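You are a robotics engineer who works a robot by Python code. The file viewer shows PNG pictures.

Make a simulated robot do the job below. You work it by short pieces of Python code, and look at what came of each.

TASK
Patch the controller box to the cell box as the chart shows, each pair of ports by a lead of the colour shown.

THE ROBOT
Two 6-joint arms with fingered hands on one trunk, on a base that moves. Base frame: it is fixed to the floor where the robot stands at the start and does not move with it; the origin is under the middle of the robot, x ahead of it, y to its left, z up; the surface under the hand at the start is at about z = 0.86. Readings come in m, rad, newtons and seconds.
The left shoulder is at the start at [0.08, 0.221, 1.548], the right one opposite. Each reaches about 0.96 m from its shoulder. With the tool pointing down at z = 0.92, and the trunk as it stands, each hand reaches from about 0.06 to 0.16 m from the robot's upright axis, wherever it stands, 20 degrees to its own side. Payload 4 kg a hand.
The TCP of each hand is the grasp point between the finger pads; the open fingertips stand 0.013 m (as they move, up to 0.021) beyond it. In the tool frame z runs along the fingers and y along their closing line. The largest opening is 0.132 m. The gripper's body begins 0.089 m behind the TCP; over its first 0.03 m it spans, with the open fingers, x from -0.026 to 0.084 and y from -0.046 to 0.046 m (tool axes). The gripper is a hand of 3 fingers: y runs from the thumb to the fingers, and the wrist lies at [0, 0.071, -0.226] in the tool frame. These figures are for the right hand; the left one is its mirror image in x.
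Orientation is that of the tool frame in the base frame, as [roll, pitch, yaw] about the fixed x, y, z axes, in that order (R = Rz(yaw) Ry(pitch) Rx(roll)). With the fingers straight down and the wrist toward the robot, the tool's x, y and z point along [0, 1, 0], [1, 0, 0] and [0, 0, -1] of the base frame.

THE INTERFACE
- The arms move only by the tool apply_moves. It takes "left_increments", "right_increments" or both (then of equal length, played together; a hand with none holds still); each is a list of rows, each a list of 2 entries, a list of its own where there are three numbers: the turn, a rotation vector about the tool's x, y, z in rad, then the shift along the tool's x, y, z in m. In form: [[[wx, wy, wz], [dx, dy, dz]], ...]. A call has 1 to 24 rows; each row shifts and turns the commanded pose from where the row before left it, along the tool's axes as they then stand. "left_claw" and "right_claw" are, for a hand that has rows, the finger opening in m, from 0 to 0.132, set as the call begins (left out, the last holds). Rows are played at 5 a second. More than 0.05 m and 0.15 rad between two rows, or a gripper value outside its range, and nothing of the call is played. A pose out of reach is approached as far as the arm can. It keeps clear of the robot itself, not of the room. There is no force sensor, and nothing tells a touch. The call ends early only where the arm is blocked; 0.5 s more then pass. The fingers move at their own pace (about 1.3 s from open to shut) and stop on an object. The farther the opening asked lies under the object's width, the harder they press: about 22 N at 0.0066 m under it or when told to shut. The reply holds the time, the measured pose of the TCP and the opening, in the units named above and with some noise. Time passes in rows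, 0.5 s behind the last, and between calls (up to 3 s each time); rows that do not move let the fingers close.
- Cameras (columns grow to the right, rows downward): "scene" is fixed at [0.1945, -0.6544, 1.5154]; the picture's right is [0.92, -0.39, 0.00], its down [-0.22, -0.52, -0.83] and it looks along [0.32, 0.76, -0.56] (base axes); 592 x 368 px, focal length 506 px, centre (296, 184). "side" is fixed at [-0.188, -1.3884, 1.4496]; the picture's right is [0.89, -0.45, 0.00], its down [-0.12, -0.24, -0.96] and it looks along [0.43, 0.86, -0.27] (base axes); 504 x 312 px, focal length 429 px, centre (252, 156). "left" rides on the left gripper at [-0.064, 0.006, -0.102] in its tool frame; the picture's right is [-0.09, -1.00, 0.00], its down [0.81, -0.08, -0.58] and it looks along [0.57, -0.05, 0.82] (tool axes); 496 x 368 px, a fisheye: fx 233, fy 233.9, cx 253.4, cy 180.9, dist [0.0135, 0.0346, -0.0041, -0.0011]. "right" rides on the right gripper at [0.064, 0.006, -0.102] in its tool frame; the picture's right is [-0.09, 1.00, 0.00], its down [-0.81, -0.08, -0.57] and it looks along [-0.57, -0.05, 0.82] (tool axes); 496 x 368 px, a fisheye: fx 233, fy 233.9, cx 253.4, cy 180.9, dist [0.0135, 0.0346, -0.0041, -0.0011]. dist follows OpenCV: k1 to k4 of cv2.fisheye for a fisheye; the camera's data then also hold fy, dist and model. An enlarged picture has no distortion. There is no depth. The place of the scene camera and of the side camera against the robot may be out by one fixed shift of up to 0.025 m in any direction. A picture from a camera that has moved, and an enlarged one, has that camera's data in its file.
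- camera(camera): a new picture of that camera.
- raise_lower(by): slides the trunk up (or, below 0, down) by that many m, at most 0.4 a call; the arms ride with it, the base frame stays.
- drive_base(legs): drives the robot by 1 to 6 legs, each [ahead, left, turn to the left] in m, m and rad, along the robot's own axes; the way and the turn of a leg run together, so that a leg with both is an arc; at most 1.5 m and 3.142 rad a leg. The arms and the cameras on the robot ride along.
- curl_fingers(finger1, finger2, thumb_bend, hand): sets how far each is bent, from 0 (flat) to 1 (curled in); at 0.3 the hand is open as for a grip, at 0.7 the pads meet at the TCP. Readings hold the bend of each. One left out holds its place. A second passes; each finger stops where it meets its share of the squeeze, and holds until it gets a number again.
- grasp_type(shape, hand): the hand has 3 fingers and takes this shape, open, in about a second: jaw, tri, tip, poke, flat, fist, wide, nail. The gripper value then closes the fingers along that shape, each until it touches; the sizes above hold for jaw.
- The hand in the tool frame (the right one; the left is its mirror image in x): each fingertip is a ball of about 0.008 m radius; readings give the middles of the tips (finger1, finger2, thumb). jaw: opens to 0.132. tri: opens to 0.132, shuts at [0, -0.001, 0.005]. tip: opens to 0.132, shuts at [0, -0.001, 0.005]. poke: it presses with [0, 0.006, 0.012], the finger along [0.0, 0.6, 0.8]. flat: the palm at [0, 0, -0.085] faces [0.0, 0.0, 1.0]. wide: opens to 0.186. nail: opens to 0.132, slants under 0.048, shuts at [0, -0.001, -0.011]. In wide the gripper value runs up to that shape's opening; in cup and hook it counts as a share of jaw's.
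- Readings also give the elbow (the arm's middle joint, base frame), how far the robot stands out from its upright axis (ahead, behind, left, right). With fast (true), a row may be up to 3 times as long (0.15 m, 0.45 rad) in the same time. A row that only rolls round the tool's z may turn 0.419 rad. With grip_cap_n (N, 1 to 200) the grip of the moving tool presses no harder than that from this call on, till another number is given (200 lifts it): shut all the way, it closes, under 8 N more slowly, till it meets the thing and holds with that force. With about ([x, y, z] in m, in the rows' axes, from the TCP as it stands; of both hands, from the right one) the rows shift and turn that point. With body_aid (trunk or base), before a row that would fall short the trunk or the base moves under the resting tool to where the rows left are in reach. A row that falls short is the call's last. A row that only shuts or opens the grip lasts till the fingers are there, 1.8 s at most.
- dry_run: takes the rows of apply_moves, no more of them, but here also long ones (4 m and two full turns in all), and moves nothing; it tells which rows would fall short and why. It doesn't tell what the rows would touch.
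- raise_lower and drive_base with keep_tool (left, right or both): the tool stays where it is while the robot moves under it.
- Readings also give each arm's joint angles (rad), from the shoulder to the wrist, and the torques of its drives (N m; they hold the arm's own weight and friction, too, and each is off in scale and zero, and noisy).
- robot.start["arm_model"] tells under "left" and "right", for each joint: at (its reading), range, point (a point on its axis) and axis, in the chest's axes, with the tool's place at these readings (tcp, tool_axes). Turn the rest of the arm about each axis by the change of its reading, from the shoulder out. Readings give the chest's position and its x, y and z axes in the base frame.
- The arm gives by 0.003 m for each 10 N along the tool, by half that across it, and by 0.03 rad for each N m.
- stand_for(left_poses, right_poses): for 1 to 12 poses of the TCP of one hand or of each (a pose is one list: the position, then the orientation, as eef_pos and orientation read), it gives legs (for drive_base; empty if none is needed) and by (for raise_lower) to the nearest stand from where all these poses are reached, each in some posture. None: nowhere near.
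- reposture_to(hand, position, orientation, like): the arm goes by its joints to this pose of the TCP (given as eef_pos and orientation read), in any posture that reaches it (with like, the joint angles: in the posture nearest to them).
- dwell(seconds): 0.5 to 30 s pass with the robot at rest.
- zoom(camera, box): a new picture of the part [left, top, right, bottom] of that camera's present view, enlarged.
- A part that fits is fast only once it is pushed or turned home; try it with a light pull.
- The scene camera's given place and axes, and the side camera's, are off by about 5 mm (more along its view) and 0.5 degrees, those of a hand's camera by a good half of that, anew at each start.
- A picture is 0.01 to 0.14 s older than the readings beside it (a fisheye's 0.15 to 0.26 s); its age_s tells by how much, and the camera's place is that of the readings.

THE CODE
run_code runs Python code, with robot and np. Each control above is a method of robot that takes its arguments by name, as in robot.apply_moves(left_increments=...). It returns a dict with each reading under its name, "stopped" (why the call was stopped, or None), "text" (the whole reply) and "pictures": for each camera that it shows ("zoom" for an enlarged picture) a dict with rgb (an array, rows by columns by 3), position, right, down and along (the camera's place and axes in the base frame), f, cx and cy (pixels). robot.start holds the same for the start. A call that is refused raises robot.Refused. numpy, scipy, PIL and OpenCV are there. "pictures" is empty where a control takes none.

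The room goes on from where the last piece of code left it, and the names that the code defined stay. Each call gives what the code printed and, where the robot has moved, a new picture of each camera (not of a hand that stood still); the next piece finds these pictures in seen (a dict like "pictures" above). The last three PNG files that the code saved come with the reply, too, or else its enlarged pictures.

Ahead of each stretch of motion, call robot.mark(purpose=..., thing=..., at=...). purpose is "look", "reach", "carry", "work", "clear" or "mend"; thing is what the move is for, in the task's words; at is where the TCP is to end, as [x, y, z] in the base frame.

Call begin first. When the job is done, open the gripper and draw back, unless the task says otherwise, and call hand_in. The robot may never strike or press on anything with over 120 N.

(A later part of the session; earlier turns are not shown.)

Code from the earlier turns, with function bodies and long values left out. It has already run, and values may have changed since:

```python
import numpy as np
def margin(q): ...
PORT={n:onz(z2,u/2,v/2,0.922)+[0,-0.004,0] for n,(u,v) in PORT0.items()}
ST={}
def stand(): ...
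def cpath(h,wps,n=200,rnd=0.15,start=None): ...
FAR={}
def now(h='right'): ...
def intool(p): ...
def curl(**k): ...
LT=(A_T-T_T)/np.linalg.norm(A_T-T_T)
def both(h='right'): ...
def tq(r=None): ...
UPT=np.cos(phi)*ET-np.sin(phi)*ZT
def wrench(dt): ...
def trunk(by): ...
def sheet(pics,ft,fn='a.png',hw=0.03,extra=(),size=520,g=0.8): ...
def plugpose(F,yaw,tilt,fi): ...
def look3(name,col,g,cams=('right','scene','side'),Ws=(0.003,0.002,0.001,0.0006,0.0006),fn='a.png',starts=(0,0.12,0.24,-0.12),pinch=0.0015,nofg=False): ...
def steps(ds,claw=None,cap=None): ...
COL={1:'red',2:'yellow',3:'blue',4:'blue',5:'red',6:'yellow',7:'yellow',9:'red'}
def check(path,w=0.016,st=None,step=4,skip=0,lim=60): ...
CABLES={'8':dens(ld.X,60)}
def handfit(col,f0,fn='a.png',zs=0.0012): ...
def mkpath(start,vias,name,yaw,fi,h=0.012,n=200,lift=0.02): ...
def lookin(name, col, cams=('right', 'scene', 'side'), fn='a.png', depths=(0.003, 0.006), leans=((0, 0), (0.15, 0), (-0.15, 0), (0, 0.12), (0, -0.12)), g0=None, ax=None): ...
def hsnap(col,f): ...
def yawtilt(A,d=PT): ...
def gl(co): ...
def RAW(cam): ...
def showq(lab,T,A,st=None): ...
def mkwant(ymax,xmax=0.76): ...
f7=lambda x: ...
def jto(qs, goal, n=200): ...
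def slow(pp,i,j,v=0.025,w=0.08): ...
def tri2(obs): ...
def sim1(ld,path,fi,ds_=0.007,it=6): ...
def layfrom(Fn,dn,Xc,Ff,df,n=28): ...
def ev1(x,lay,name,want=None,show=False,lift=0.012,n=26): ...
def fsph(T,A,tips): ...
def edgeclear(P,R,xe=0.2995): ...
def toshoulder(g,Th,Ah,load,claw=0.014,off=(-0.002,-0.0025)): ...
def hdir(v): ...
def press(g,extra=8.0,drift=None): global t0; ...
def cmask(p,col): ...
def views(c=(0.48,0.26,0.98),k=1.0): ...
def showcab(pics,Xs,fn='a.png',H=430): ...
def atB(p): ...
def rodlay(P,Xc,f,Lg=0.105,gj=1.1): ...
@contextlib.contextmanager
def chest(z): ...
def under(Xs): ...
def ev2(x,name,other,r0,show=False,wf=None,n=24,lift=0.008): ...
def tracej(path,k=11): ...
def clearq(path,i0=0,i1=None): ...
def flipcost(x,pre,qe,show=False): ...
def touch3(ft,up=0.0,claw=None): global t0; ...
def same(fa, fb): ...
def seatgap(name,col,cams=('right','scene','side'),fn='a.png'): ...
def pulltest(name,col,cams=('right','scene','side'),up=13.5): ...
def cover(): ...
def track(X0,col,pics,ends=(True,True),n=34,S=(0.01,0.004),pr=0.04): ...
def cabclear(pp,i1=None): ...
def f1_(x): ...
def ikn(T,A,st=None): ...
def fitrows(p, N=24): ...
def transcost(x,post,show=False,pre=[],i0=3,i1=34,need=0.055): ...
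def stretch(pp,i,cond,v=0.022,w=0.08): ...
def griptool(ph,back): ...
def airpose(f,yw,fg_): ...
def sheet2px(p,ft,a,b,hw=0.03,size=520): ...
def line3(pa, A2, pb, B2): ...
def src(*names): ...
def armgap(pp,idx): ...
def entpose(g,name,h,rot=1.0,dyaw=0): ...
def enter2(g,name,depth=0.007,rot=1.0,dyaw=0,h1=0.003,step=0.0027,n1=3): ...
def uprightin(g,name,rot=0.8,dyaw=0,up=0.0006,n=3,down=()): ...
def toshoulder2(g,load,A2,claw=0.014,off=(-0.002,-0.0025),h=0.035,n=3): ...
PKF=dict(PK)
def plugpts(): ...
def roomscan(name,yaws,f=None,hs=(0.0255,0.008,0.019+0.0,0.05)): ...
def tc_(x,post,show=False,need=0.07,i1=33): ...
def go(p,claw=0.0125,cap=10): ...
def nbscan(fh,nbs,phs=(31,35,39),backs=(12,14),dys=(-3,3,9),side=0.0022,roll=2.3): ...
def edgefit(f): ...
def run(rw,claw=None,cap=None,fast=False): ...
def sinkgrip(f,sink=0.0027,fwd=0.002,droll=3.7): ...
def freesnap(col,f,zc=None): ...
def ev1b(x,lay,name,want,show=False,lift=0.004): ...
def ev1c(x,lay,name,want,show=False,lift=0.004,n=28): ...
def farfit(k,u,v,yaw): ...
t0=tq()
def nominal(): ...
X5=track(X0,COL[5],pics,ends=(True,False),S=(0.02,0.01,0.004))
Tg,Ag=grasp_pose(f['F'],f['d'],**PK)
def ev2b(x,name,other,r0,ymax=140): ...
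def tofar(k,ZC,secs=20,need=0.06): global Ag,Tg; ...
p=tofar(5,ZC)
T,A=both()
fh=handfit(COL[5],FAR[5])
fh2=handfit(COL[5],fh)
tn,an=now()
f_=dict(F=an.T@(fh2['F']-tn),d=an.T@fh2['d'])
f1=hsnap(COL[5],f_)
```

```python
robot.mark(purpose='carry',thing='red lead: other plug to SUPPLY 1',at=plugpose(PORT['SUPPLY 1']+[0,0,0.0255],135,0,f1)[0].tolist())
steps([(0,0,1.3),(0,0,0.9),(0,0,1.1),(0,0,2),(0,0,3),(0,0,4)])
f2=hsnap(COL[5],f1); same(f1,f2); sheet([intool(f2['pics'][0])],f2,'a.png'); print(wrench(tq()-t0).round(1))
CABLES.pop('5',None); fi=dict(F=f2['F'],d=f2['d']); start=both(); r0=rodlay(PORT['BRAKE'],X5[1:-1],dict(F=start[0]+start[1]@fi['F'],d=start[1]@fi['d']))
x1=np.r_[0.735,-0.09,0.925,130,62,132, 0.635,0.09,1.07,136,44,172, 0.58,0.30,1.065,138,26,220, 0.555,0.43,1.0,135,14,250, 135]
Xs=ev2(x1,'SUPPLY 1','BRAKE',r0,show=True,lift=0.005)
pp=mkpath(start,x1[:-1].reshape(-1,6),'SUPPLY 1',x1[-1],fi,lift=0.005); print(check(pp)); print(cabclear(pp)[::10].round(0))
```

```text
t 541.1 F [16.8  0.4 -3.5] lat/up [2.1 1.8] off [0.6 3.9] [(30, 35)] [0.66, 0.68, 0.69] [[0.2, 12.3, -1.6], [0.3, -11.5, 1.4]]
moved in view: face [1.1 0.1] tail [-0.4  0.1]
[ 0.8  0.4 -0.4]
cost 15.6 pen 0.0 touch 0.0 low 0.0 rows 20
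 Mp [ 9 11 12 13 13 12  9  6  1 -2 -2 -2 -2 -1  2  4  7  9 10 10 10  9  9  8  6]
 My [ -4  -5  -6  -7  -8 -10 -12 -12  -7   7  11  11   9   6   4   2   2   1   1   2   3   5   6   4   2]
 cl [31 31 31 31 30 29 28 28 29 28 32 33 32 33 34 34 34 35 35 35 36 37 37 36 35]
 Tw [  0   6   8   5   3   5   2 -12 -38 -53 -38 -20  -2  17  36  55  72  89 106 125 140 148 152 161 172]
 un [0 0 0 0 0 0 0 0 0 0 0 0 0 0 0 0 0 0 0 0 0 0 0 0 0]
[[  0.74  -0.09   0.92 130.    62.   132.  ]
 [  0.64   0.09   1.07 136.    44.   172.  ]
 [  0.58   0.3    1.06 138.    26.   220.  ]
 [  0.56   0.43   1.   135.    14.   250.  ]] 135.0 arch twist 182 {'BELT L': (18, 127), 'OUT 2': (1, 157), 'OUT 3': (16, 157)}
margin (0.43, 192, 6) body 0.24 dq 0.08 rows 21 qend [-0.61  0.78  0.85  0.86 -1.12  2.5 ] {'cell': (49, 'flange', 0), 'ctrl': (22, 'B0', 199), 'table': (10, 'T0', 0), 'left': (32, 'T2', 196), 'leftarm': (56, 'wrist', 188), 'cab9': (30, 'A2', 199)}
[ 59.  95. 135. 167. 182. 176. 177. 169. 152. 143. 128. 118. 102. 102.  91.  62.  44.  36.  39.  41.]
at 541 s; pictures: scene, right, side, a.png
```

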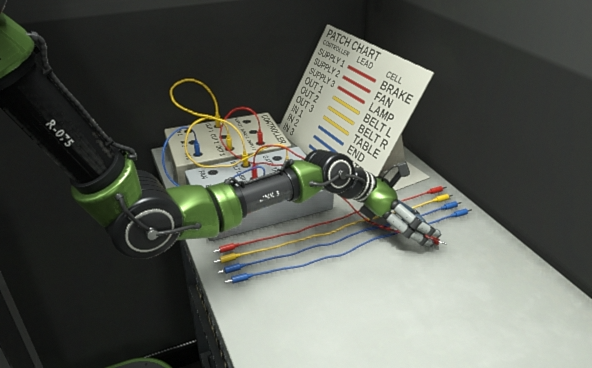

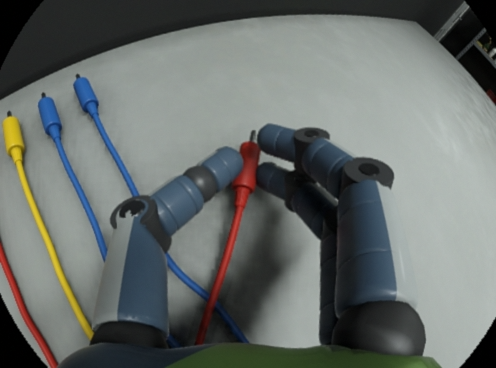

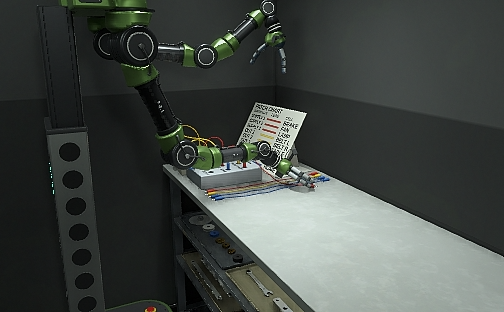

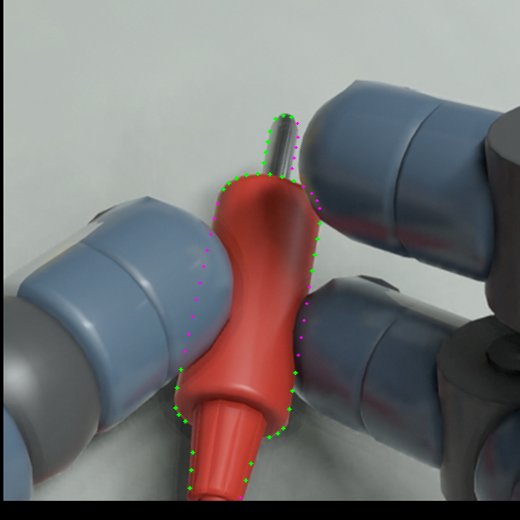

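```python
i_=stretch(pp,0,lambda T:T[:,1]>0.13,v=0.025)
f3=hsnap(COL[5],f2); same(f2,f3); sheet([intool(f3['pics'][0])],f3,'b.png')
assert f3['inl'][0][0]>22 and np.linalg.norm(f3['F']-f2['F'])<0.003
i_=stretch(pp,i_,lambda T:T[:,1]>9,v=0.025)
g=look3('SUPPLY 1',COL[5],dict(F=f3['F'],d=f3['d']))
```

```text
at 103 [0.621, 0.1297, 1.0891] 20 rows
t 545.8 F [17.8  0.1 -5.2] lat/up [0.4 2. ] off [0.8 6.1] [(35, 38)] [0.66, 0.68, 0.69] [[0.2, 12.3, -1.6], [0.4, -10.7, 2.3]]
moved in view: face [-0.6  0.1] tail [0.2 0.1]
at 199 [0.5488, 0.4439, 0.9651] 19 rows
right 4 discs [ 2.4 -2.  -0.9  0.6  0.6  0.2] rms 0.14
scores [np.float32(66.0), np.float32(66.0), np.float32(66.0), np.float32(65.9)]
SUPPLY 1 tip-port [ 2.11 -2.08 11.26] lean deg [ 3.6 -0.3] [(25, 32), (23, 30), (21, 32)] sd [0.04 0.04 0.04] | in hand [16.77 -0.26 -3.13] [0.1 4.7] pinch over face 16.1 off [1.1 4.8] hand-read [-0.1 -2.3 -1.8]
at 551 s; pictures: scene, right, side, b.png, a.png
```

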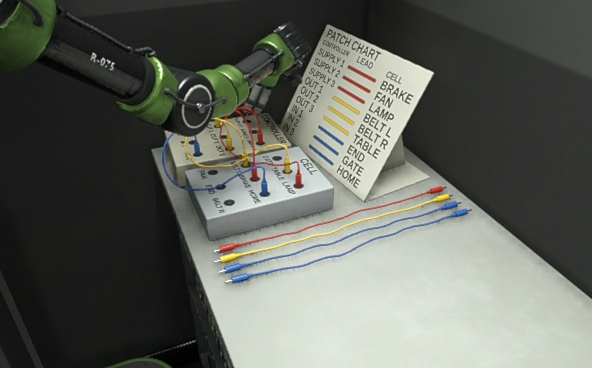

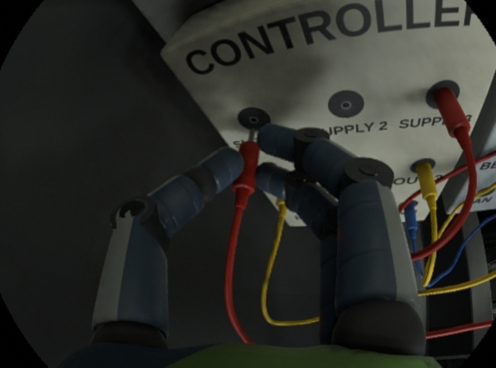

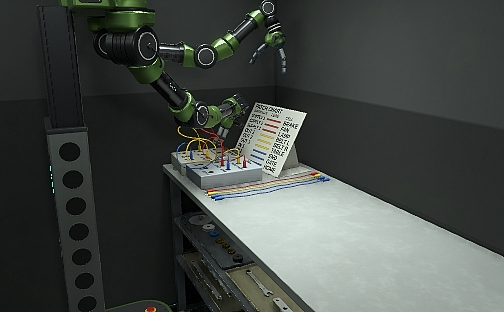

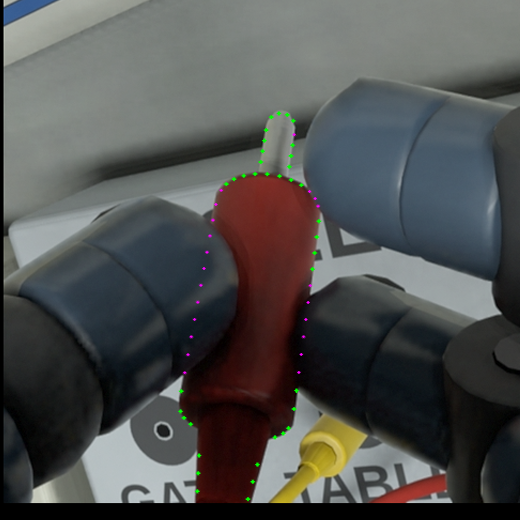

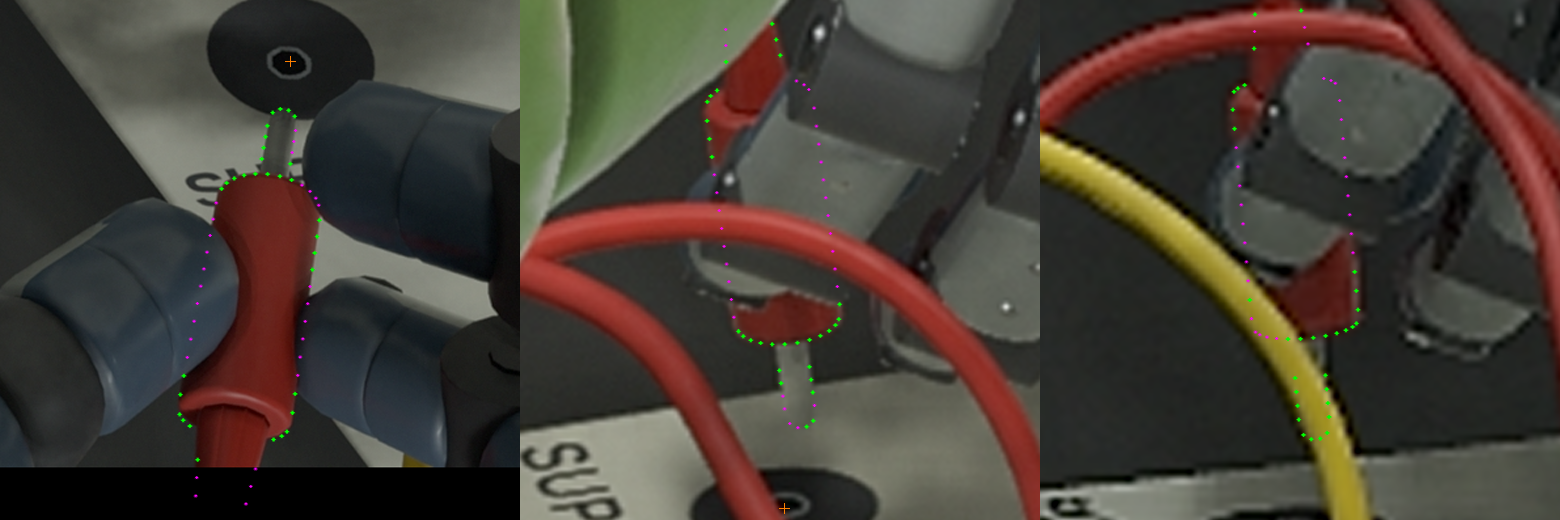

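```python
showq('ent',*entpose(g,'SUPPLY 1',-0.007,1.25,-3))
assert margin(ikn(*entpose(g,'SUPPLY 1',-0.007,1.25,-3)))>0.15
robot.mark(purpose='work',thing='red lead: plug into SUPPLY 1',at=entpose(g,'SUPPLY 1',-0.007,1.25,-3)[0].tolist())
t0=tq(); enter2(g,'SUPPLY 1',0.007,1.25,-3); w=wrench(tq()-t0); print(w.round(1))
g1=lookin('SUPPLY 1',COL[5])
```

```text
ent                    F [-0.6   0.8   0.74 -2.22  1.07 -0.65] m0.39 b0.34  N [-0.6   0.8   0.74  0.92 -1.07  2.49] m0.39 b0.34
[-0.2 -1.4  3.2]
right 4 discs [ 2.6 -1.5  0.4  1.2 -1.3  2.4] rms 0.16
SUPPLY 1 gap 9.7 lean [-2.1  0.9] [(24, 36), (18, 26), (17, 25)] score 70 pinch over face 15.4 off [1.2 5. ] tips [[0.2, 12.3, -1.6], [0.4, -10.7, 2.3]] [0.66, 0.68, 0.69]
at 555 s; pictures: scene, right, side, a.png
```

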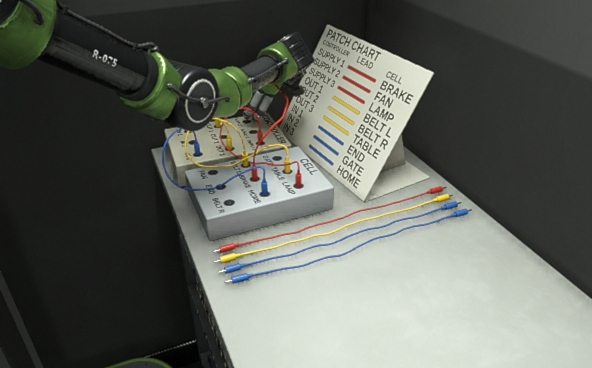

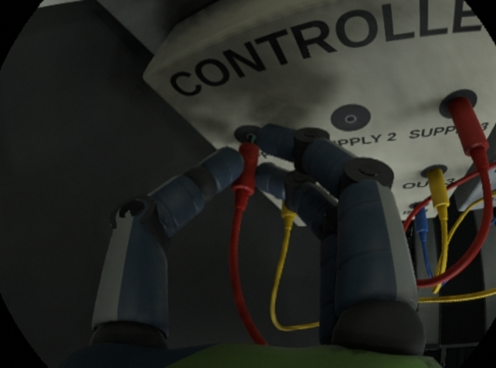

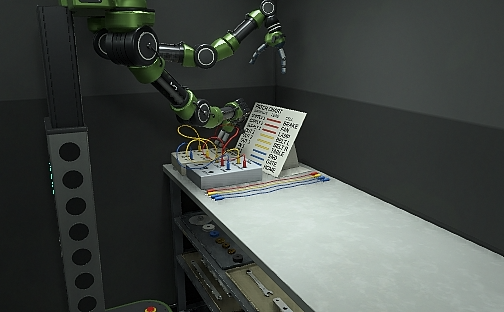

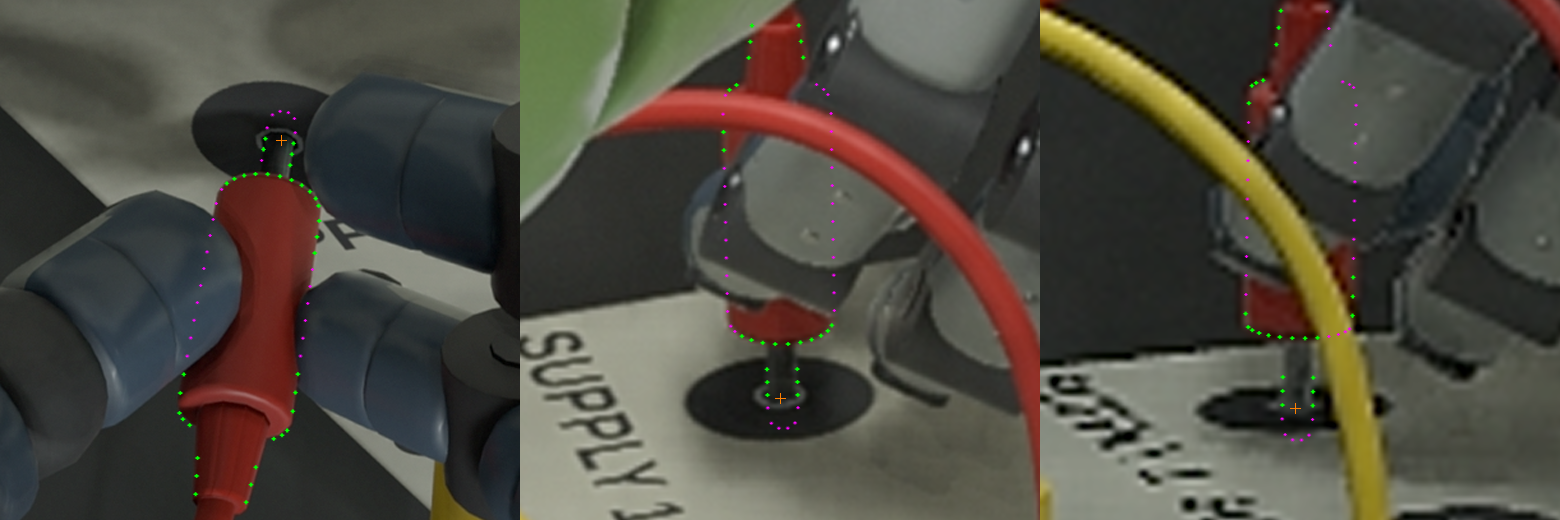

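```python
toshoulder2(g1,3.2,nominal(),off=(-0.002,-0.004))
g2=lookin('SUPPLY 1',COL[5])
```

```text
shift [-3.1  7.4 21.6]
right 5 discs [ 3.3 -1.4  1.7 -0.6 -1.2  1.3] rms 0.24
SUPPLY 1 gap 9.9 lean [-1.1  0.2] [(28, 40), (25, 29), (21, 30)] score 85 pinch over face 34.6 off [-0.8 -2.8] tips [[0.7, 17.6, 1.7], [0.3, -16.4, -1.2]] [0.66, 0.65, 0.66]
at 556 s; pictures: scene, right, side, a.png
```

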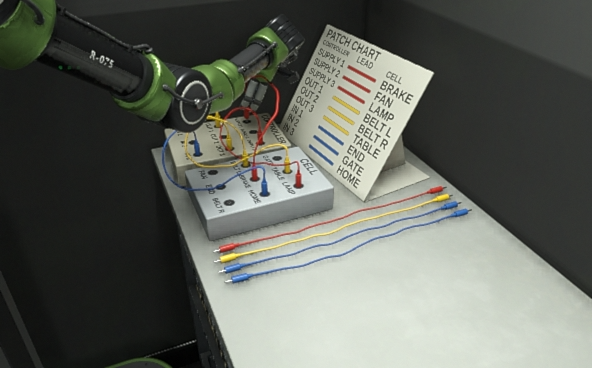

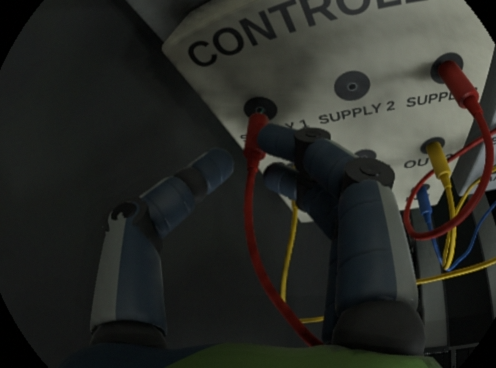

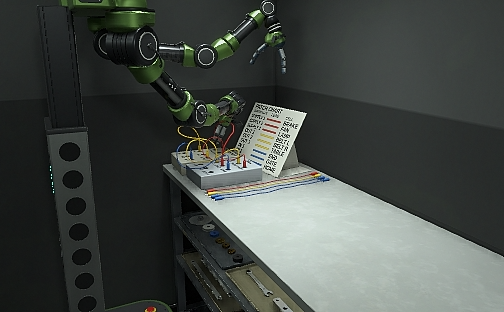

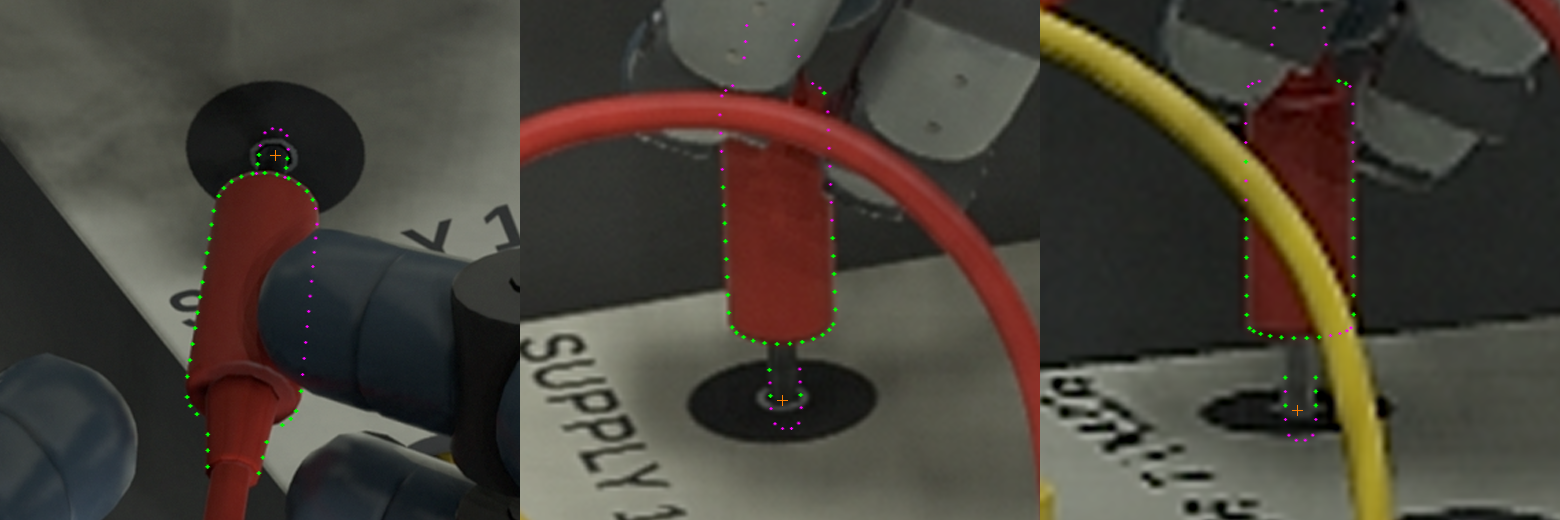

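```python
d_=-0.8*hdir(LT)+1.2*hdir(UPT); steps([(d_[0],d_[1],0.5)])
curl(finger2=0.705,thumb_bend=0.725)
g2=lookin('SUPPLY 1',COL[5]); e_=(PORT['SUPPLY 1']-(g2['F']-0.035*g2['d']))*1e3; print(e_[:2].round(1), e_@hdir(LT), e_@hdir(UPT))
```

```text
bend [0.66, 0.71, 0.71] tips rel [[8.8, 6.45, 20.46], [-1.2, 9.28, -2.13], [0.37, -7.23, 4.57]] w 0.0082
right 5 discs [ 2.7 -0.4 -0.7  1.6  0.   2.3] rms 0.13
SUPPLY 1 gap 10.0 lean [-3.3  4.2] [(24, 30), (29, 34), (22, 36)] score 83 pinch over face 35.5 off [-2.2 -5.2] tips [[-1.2, 9.3, -2.1], [0.4, -7.2, 4.6]] [0.66, 0.71, 0.71]
[-3.   3.5] -0.08342635745824432 -4.629789044925073
at 558 s; pictures: scene, right, side, a.png
```

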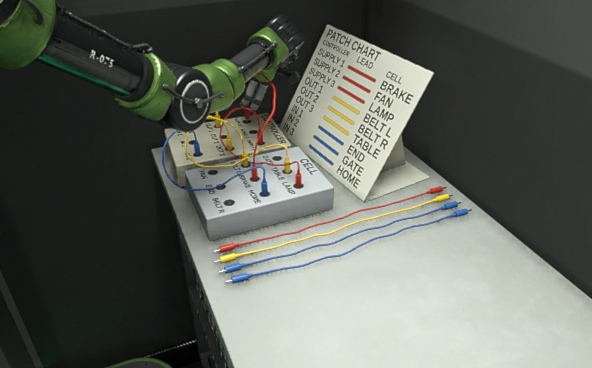

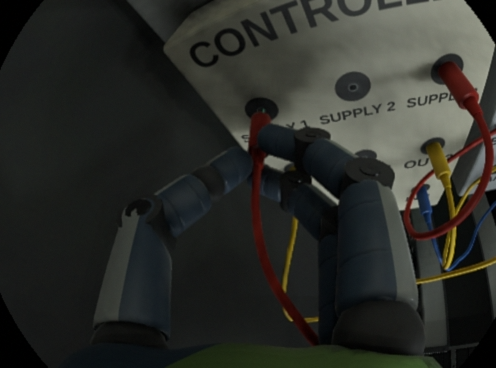

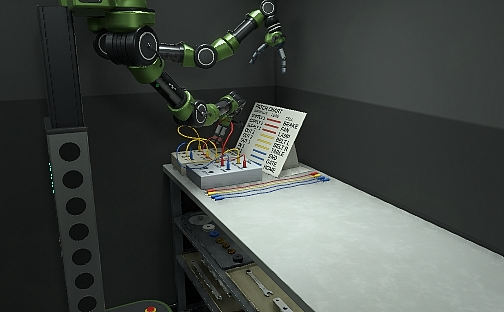

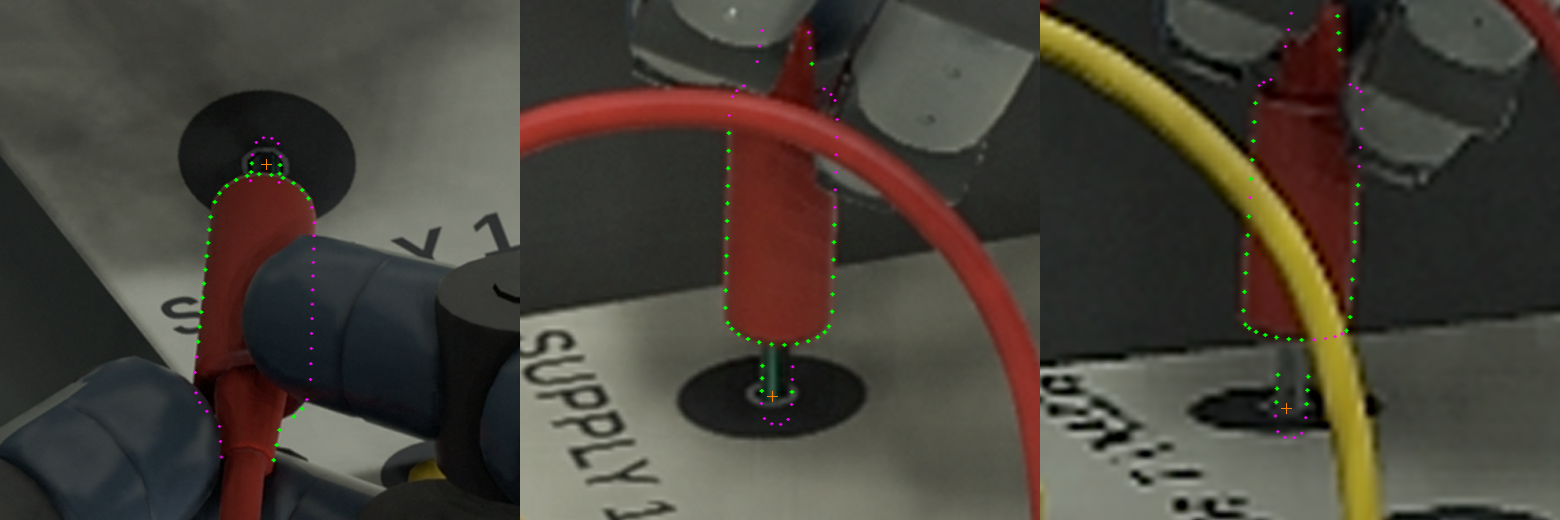

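```python
robot.mark(purpose='mend',thing='red lead: plug in SUPPLY 1 (neck slid out of the pinch)',at=both()[0].tolist())
d_=2.3*hdir(LT)+4.2*hdir(UPT); steps([(0,0,0),(d_[0]*0.5,d_[1]*0.5,-0.3),(d_[0]*0.5,d_[1]*0.5,-0.3)],claw=0.013,cap=9)
g2=lookin('SUPPLY 1',COL[5]); e_=(PORT['SUPPLY 1']-(g2['F']-0.035*g2['d']))*1e3; print(e_[:2].round(1), e_@hdir(LT), e_@hdir(UPT))
```

```text
right 5 discs [ 1.8 -1.6  1.  -1.1 -0.6  1.7] rms 0.17
SUPPLY 1 gap 10.1 lean [-3.2  5. ] [(28, 38), (28, 32), (23, 34)] score 88 pinch over face 34.9 off [-2.6 -2.8] tips [[-0.0, 16.6, 1.3], [0.1, -16.4, -1.2]] [0.66, 0.66, 0.67]
[-2.8  4.1] -0.6066708457910592 -4.93541211492316
at 560 s; pictures: scene, right, side, a.png
```

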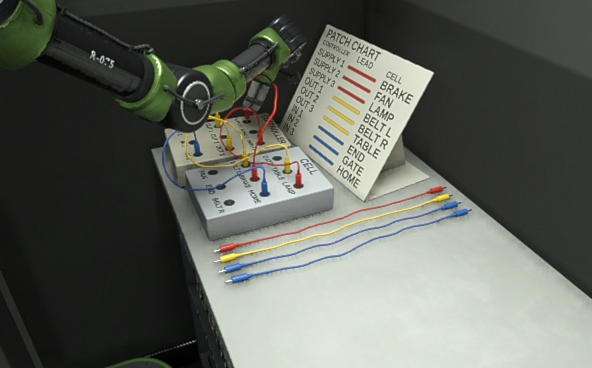

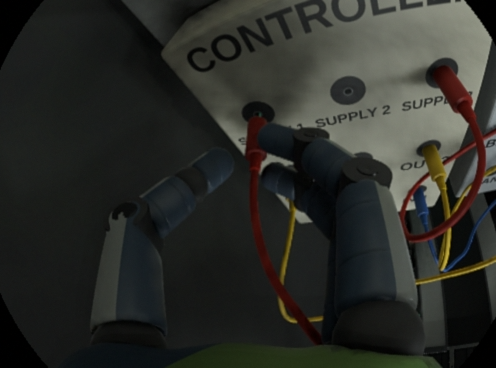

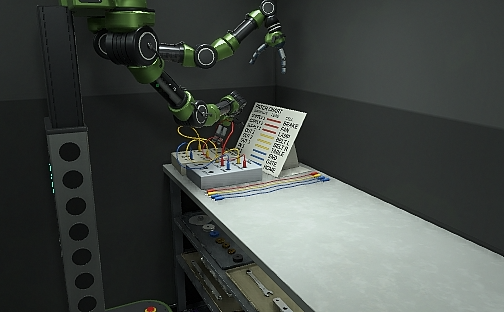

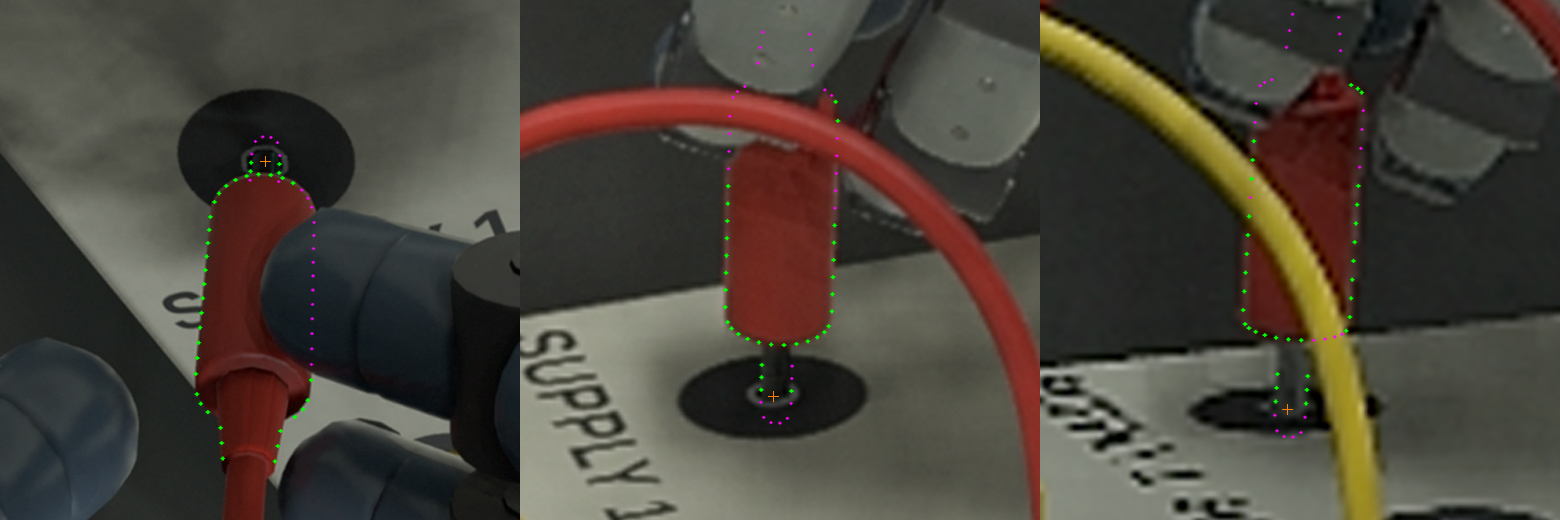

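```python
d_=2.0*hdir(LT)+2.1*hdir(UPT); steps([(d_[0],d_[1],-0.2)])
g2=lookin('SUPPLY 1',COL[5],fn=None)
off_=((g2['pinch']-g2['F'])-g2['d']*((g2['pinch']-g2['F'])@g2['d']))@g2['hand'][1]@np.c_[LT,UPT]*1e3
assert abs(off_[0]+0.5)<1.3 and -1.8<off_[1]<0.5
curl(finger2=0.705,thumb_bend=0.725)
g2=lookin('SUPPLY 1',COL[5]); e_=(PORT['SUPPLY 1']-(g2['F']-0.035*g2['d']))*1e3; print(e_[:2].round(1), e_@hdir(LT), e_@hdir(UPT))
```

```text
right 7 discs [ 3.5 -1.1  0.9  1.2  0.8  2.6] rms 0.1
SUPPLY 1 gap 10.1 lean [-2.8  4.9] [(32, 44), (24, 32), (26, 36)] score 95 pinch over face 34.3 off [0.3 1. ] tips [[-0.0, 16.6, 1.3], [0.1, -16.4, -1.2]] [0.66, 0.66, 0.67]
Traceback (most recent call last):
  File "code421", line 4, in <module>
    assert abs(off_[0]+0.5)<1.3 and -1.8<off_[1]<0.5
           ^^^^^^^^^^^^^^^^^^^^^^^^^^^^^^^^^^^^^^^^^
AssertionError
at 560 s; pictures: scene, right, side, 2359_zoom.png, 2360_zoom.png, 2361_zoom.png
```

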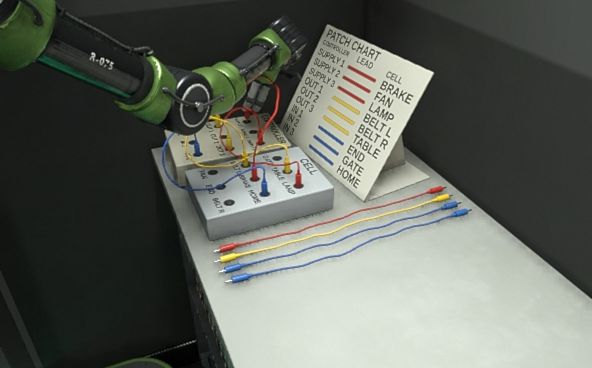

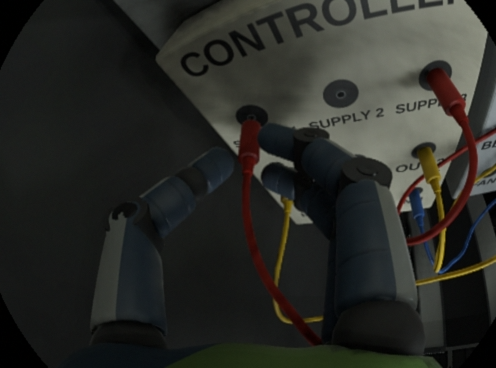

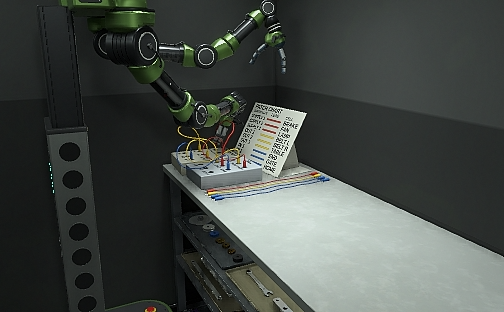

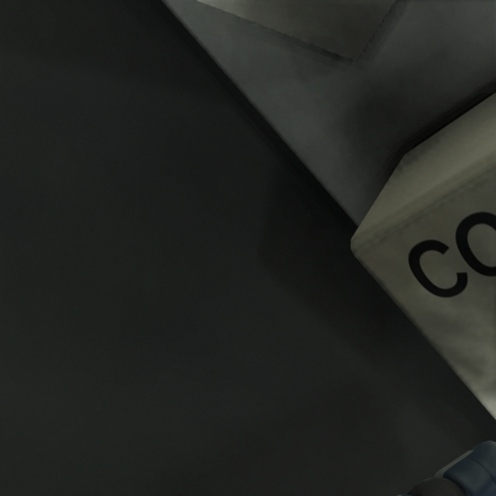

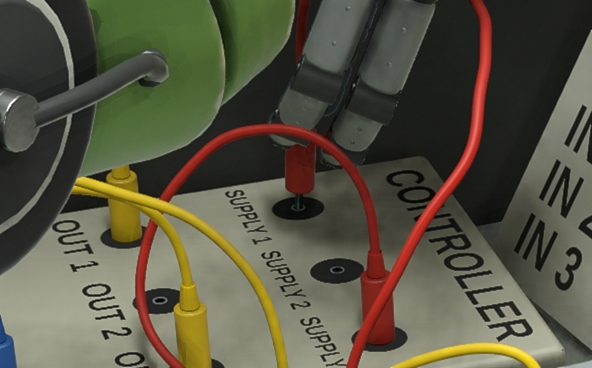

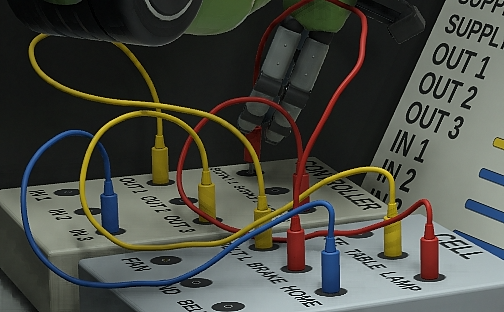

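```python
def offof(g): e=g['pinch']-g['F']; return (e-g['d']*(e@g['d']))@g['hand'][1]@np.c_[LT,UPT]*1e3
d_=-0.7*hdir(LT)-2.0*hdir(UPT); steps([(d_[0],d_[1],0)])
g2=lookin('SUPPLY 1',COL[5]); off_=offof(g2)
if abs(off_[0]+0.5)<1.3 and -1.9<off_[1]<0.1:
    curl(finger2=0.705,thumb_bend=0.725)
    g2=lookin('SUPPLY 1',COL[5]); e_=(PORT['SUPPLY 1']-(g2['F']-0.035*g2['d']))*1e3; print(e_[:2].round(1), e_@hdir(LT), e_@hdir(UPT))
```

```text
right 7 discs [ 3.5 -1.9 -0.2  0.2  1.6  0.4] rms 0.25
SUPPLY 1 gap 10.1 lean [-3.1  5.1] [(32, 43), (28, 32), (23, 34)] score 94 pinch over face 34.2 off [-0.1  0.9] tips [[-0.0, 16.6, 1.3], [0.1, -16.4, -1.2]] [0.66, 0.66, 0.67]
at 561 s; pictures: scene, side, a.png
```

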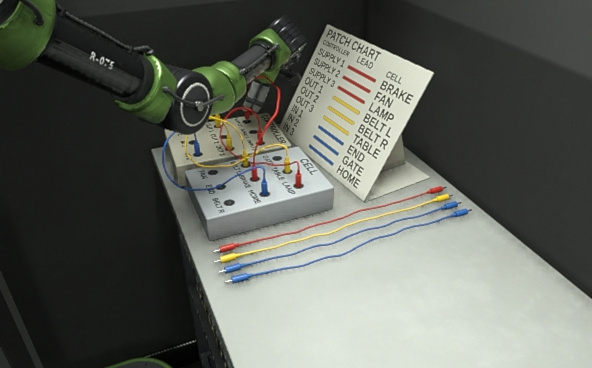

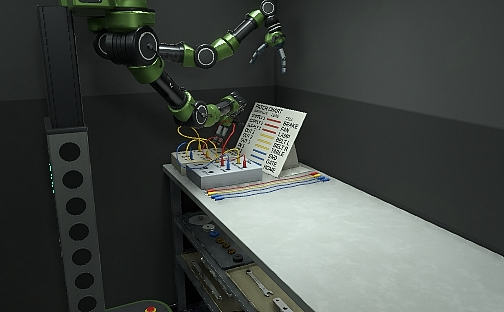

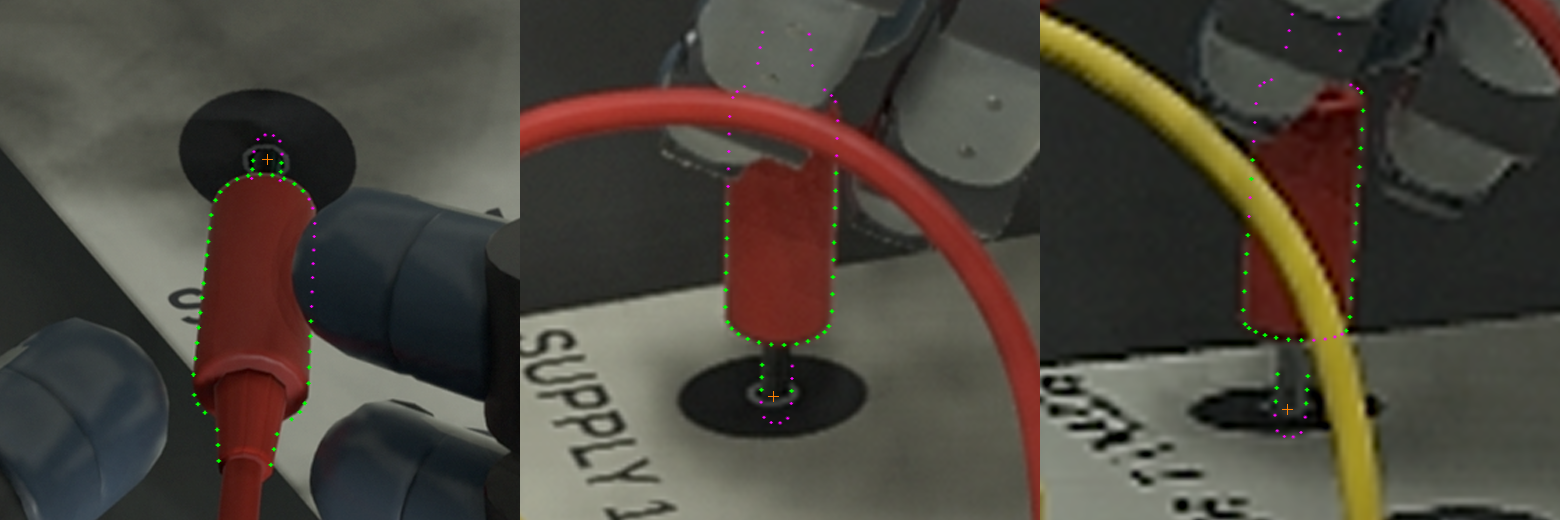

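```python
d_=-0.3*hdir(LT)-1.8*hdir(UPT); steps([(d_[0],d_[1],0.2)])
g2=lookin('SUPPLY 1',COL[5]); off_=offof(g2)
if abs(off_[0]+0.5)<1.4 and -2.0<off_[1]<0.1:
    curl(finger2=0.705,thumb_bend=0.725)
    g2=lookin('SUPPLY 1',COL[5]); e_=(PORT['SUPPLY 1']-(g2['F']-0.035*g2['d']))*1e3; print(e_[:2].round(1), e_@hdir(LT), e_@hdir(UPT))
```

```text
right 5 discs [ 3.1 -1.5 -0.9 -0.6 -1.   3. ] rms 0.19
SUPPLY 1 gap 10.1 lean [-3.5  5.3] [(28, 40), (22, 29), (21, 34)] score 88 pinch over face 34.8 off [-0.5 -1.7] tips [[-0.0, 16.6, 1.3], [0.1, -16.4, -1.2]] [0.66, 0.66, 0.67]
bend [0.66, 0.69, 0.72] tips rel [[11.14, 6.69, 20.05], [0.18, 11.15, -1.35], [0.17, -7.25, 3.43]] w 0.0087
right 5 discs [ 2.9 -1.1 -0.4 -0.5 -1.   2.9] rms 0.18
SUPPLY 1 gap 10.2 lean [-2.2  6.1] [(23, 26), (28, 31), (24, 33)] score 74 pinch over face 34.6 off [ 0.1 -1.4] tips [[0.2, 11.2, -1.4], [0.2, -7.2, 3.4]] [0.66, 0.69, 0.72]
[-2.1  5. ] -1.7492968954569879 -5.117135758054249
at 563 s; pictures: scene, side, a.png
```

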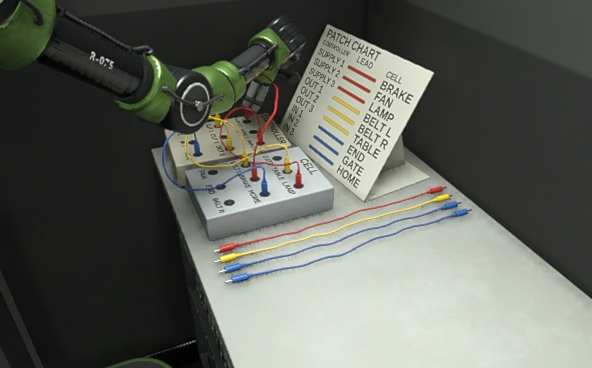

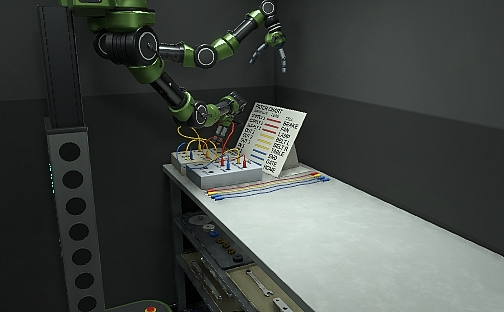

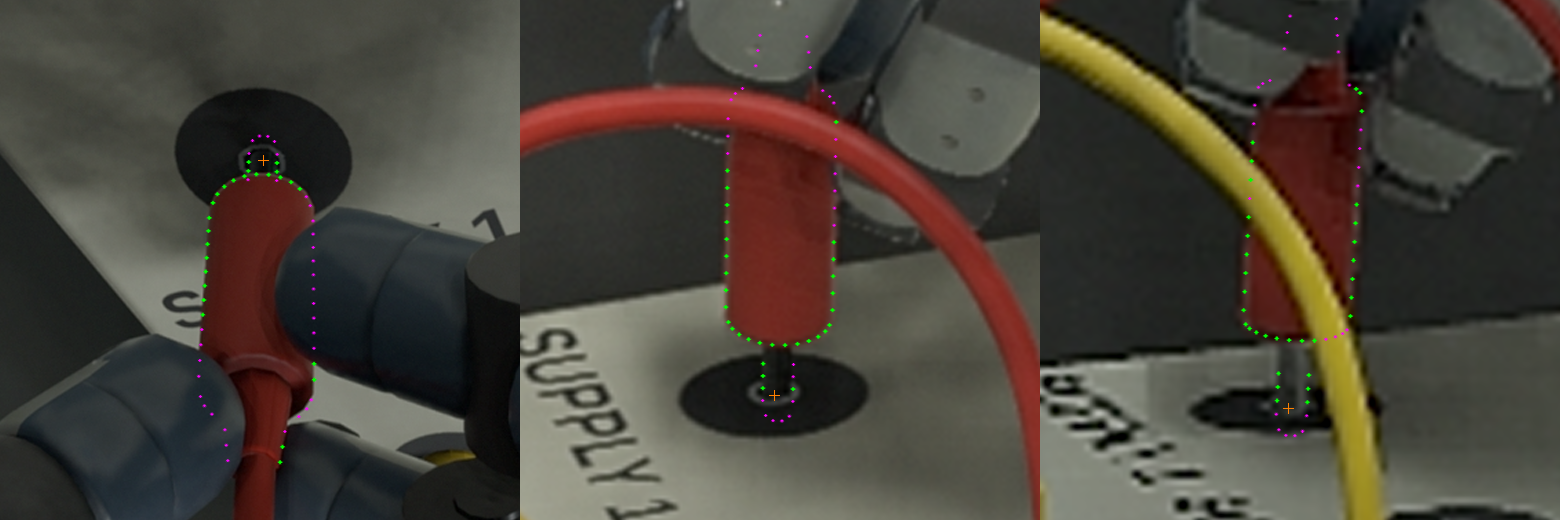

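```python
robot.mark(purpose='work',thing='red lead: plug into SUPPLY 1',at=(both()[0]+[-0.002,0.005,-0.016]).tolist())
t0=tq(); dr=e_+0.6*hdir(UPT); steps([(dr[0]*0.4,dr[1]*0.4,-0.8),(dr[0]*0.4,dr[1]*0.4,-1.0),(dr[0]*0.2,dr[1]*0.2,-2),(0,0,-2)]); print(wrench(tq()-t0).round(1))
g2=lookin('SUPPLY 1',COL[5]); e_=(PORT['SUPPLY 1']-(g2['F']-0.035*g2['d']))*1e3; print(e_[:2].round(1), e_@hdir(LT), e_@hdir(UPT))
```

```text
[-0.2  0.   3.6]
right 5 discs [ 2.2 -0.2 -0.9 -1.2 -1.7  2.8] rms 0.19
SUPPLY 1 gap 8.9 lean [0.1 3.5] [(20, 24), (27, 29), (19, 28)] score 69 pinch over face 33.9 off [-0.7 -2.7] tips [[-1.3, 11.2, -1.1], [-0.6, -6.1, 4.3]] [0.66, 0.7, 0.74]
[-0.2  2.8] -1.6798287221794057 -2.198650014411922
at 564 s; pictures: scene, right, side, a.png
```

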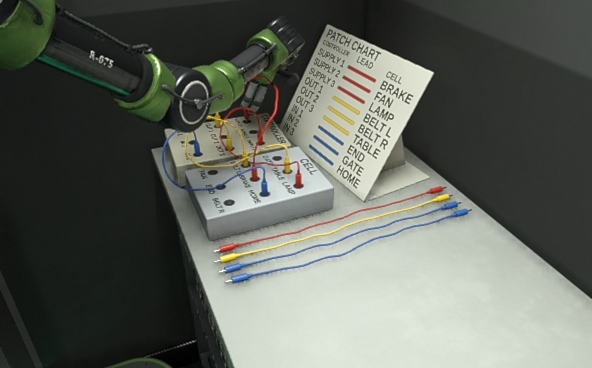

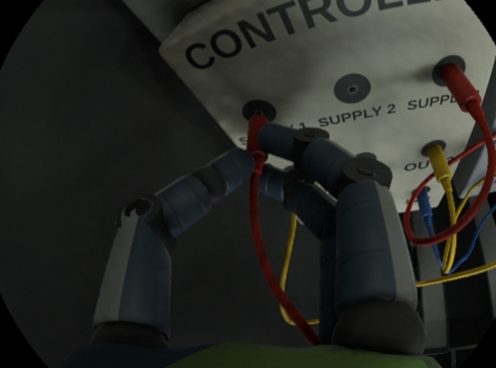

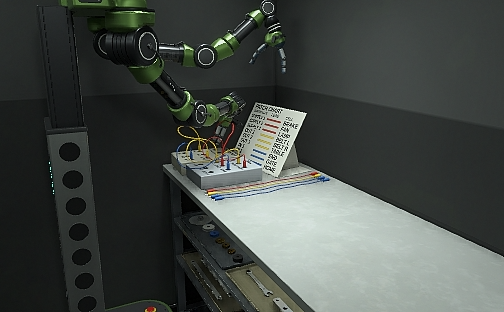

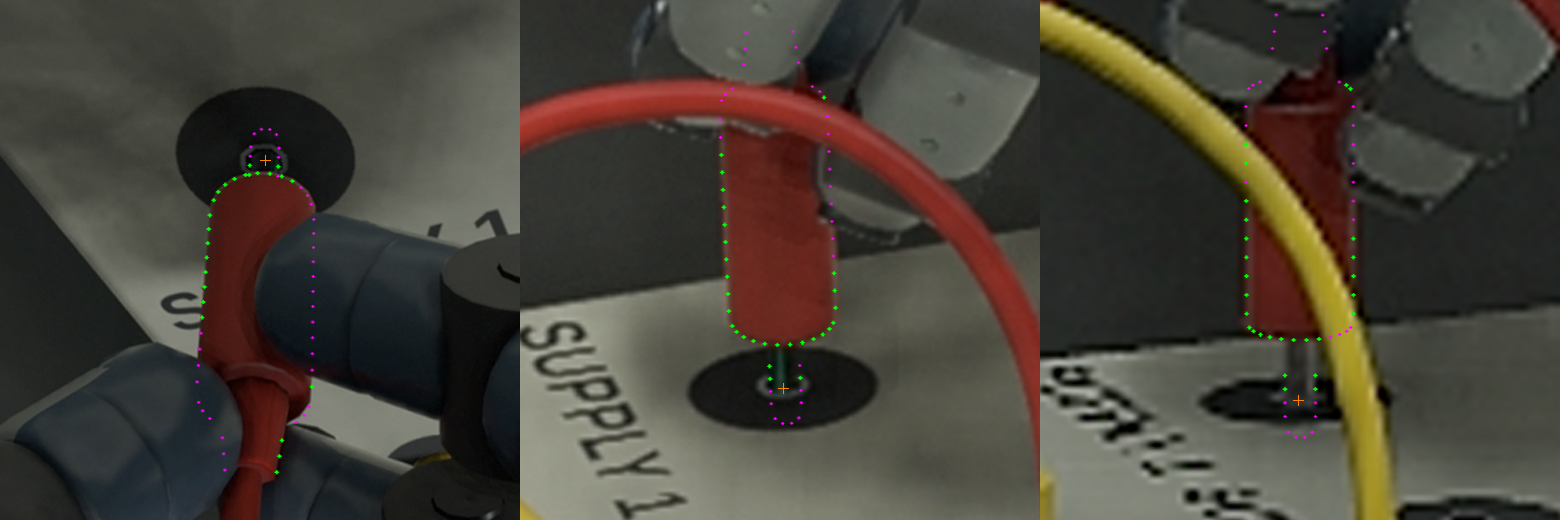

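```python
dr=-1.9*hdir(LT)-0.3*hdir(UPT); steps([(dr[0]*0.6,dr[1]*0.6,-1.2),(dr[0]*0.4,dr[1]*0.4,-2.3),(0,0,-2.5)]); print(wrench(tq()-t0).round(1))
g2=lookin('SUPPLY 1',COL[5]); e_=(PORT['SUPPLY 1']-(g2['F']-0.035*g2['d']))*1e3; print(e_[:2].round(1), e_@hdir(LT), e_@hdir(UPT))
```

```text
[-2.3 -0.2  6.7]
right 4 discs [ 2.1 -2.  -0.5 -0.5 -1.4  2.4] rms 0.2
SUPPLY 1 gap 4.9 lean [-2.2 -1.6] [(26, 26), (24, 27), (19, 24)] score 74 pinch over face 31.5 off [-2.9 -4.4] tips [[-0.8, 8.5, -2.6], [1.4, -10.9, 1.0]] [0.66, 0.71, 0.7]
[-2.1 -1.3] 2.445350707332702 -0.4600773110803729
at 565 s; pictures: scene, right, side, a.png
```

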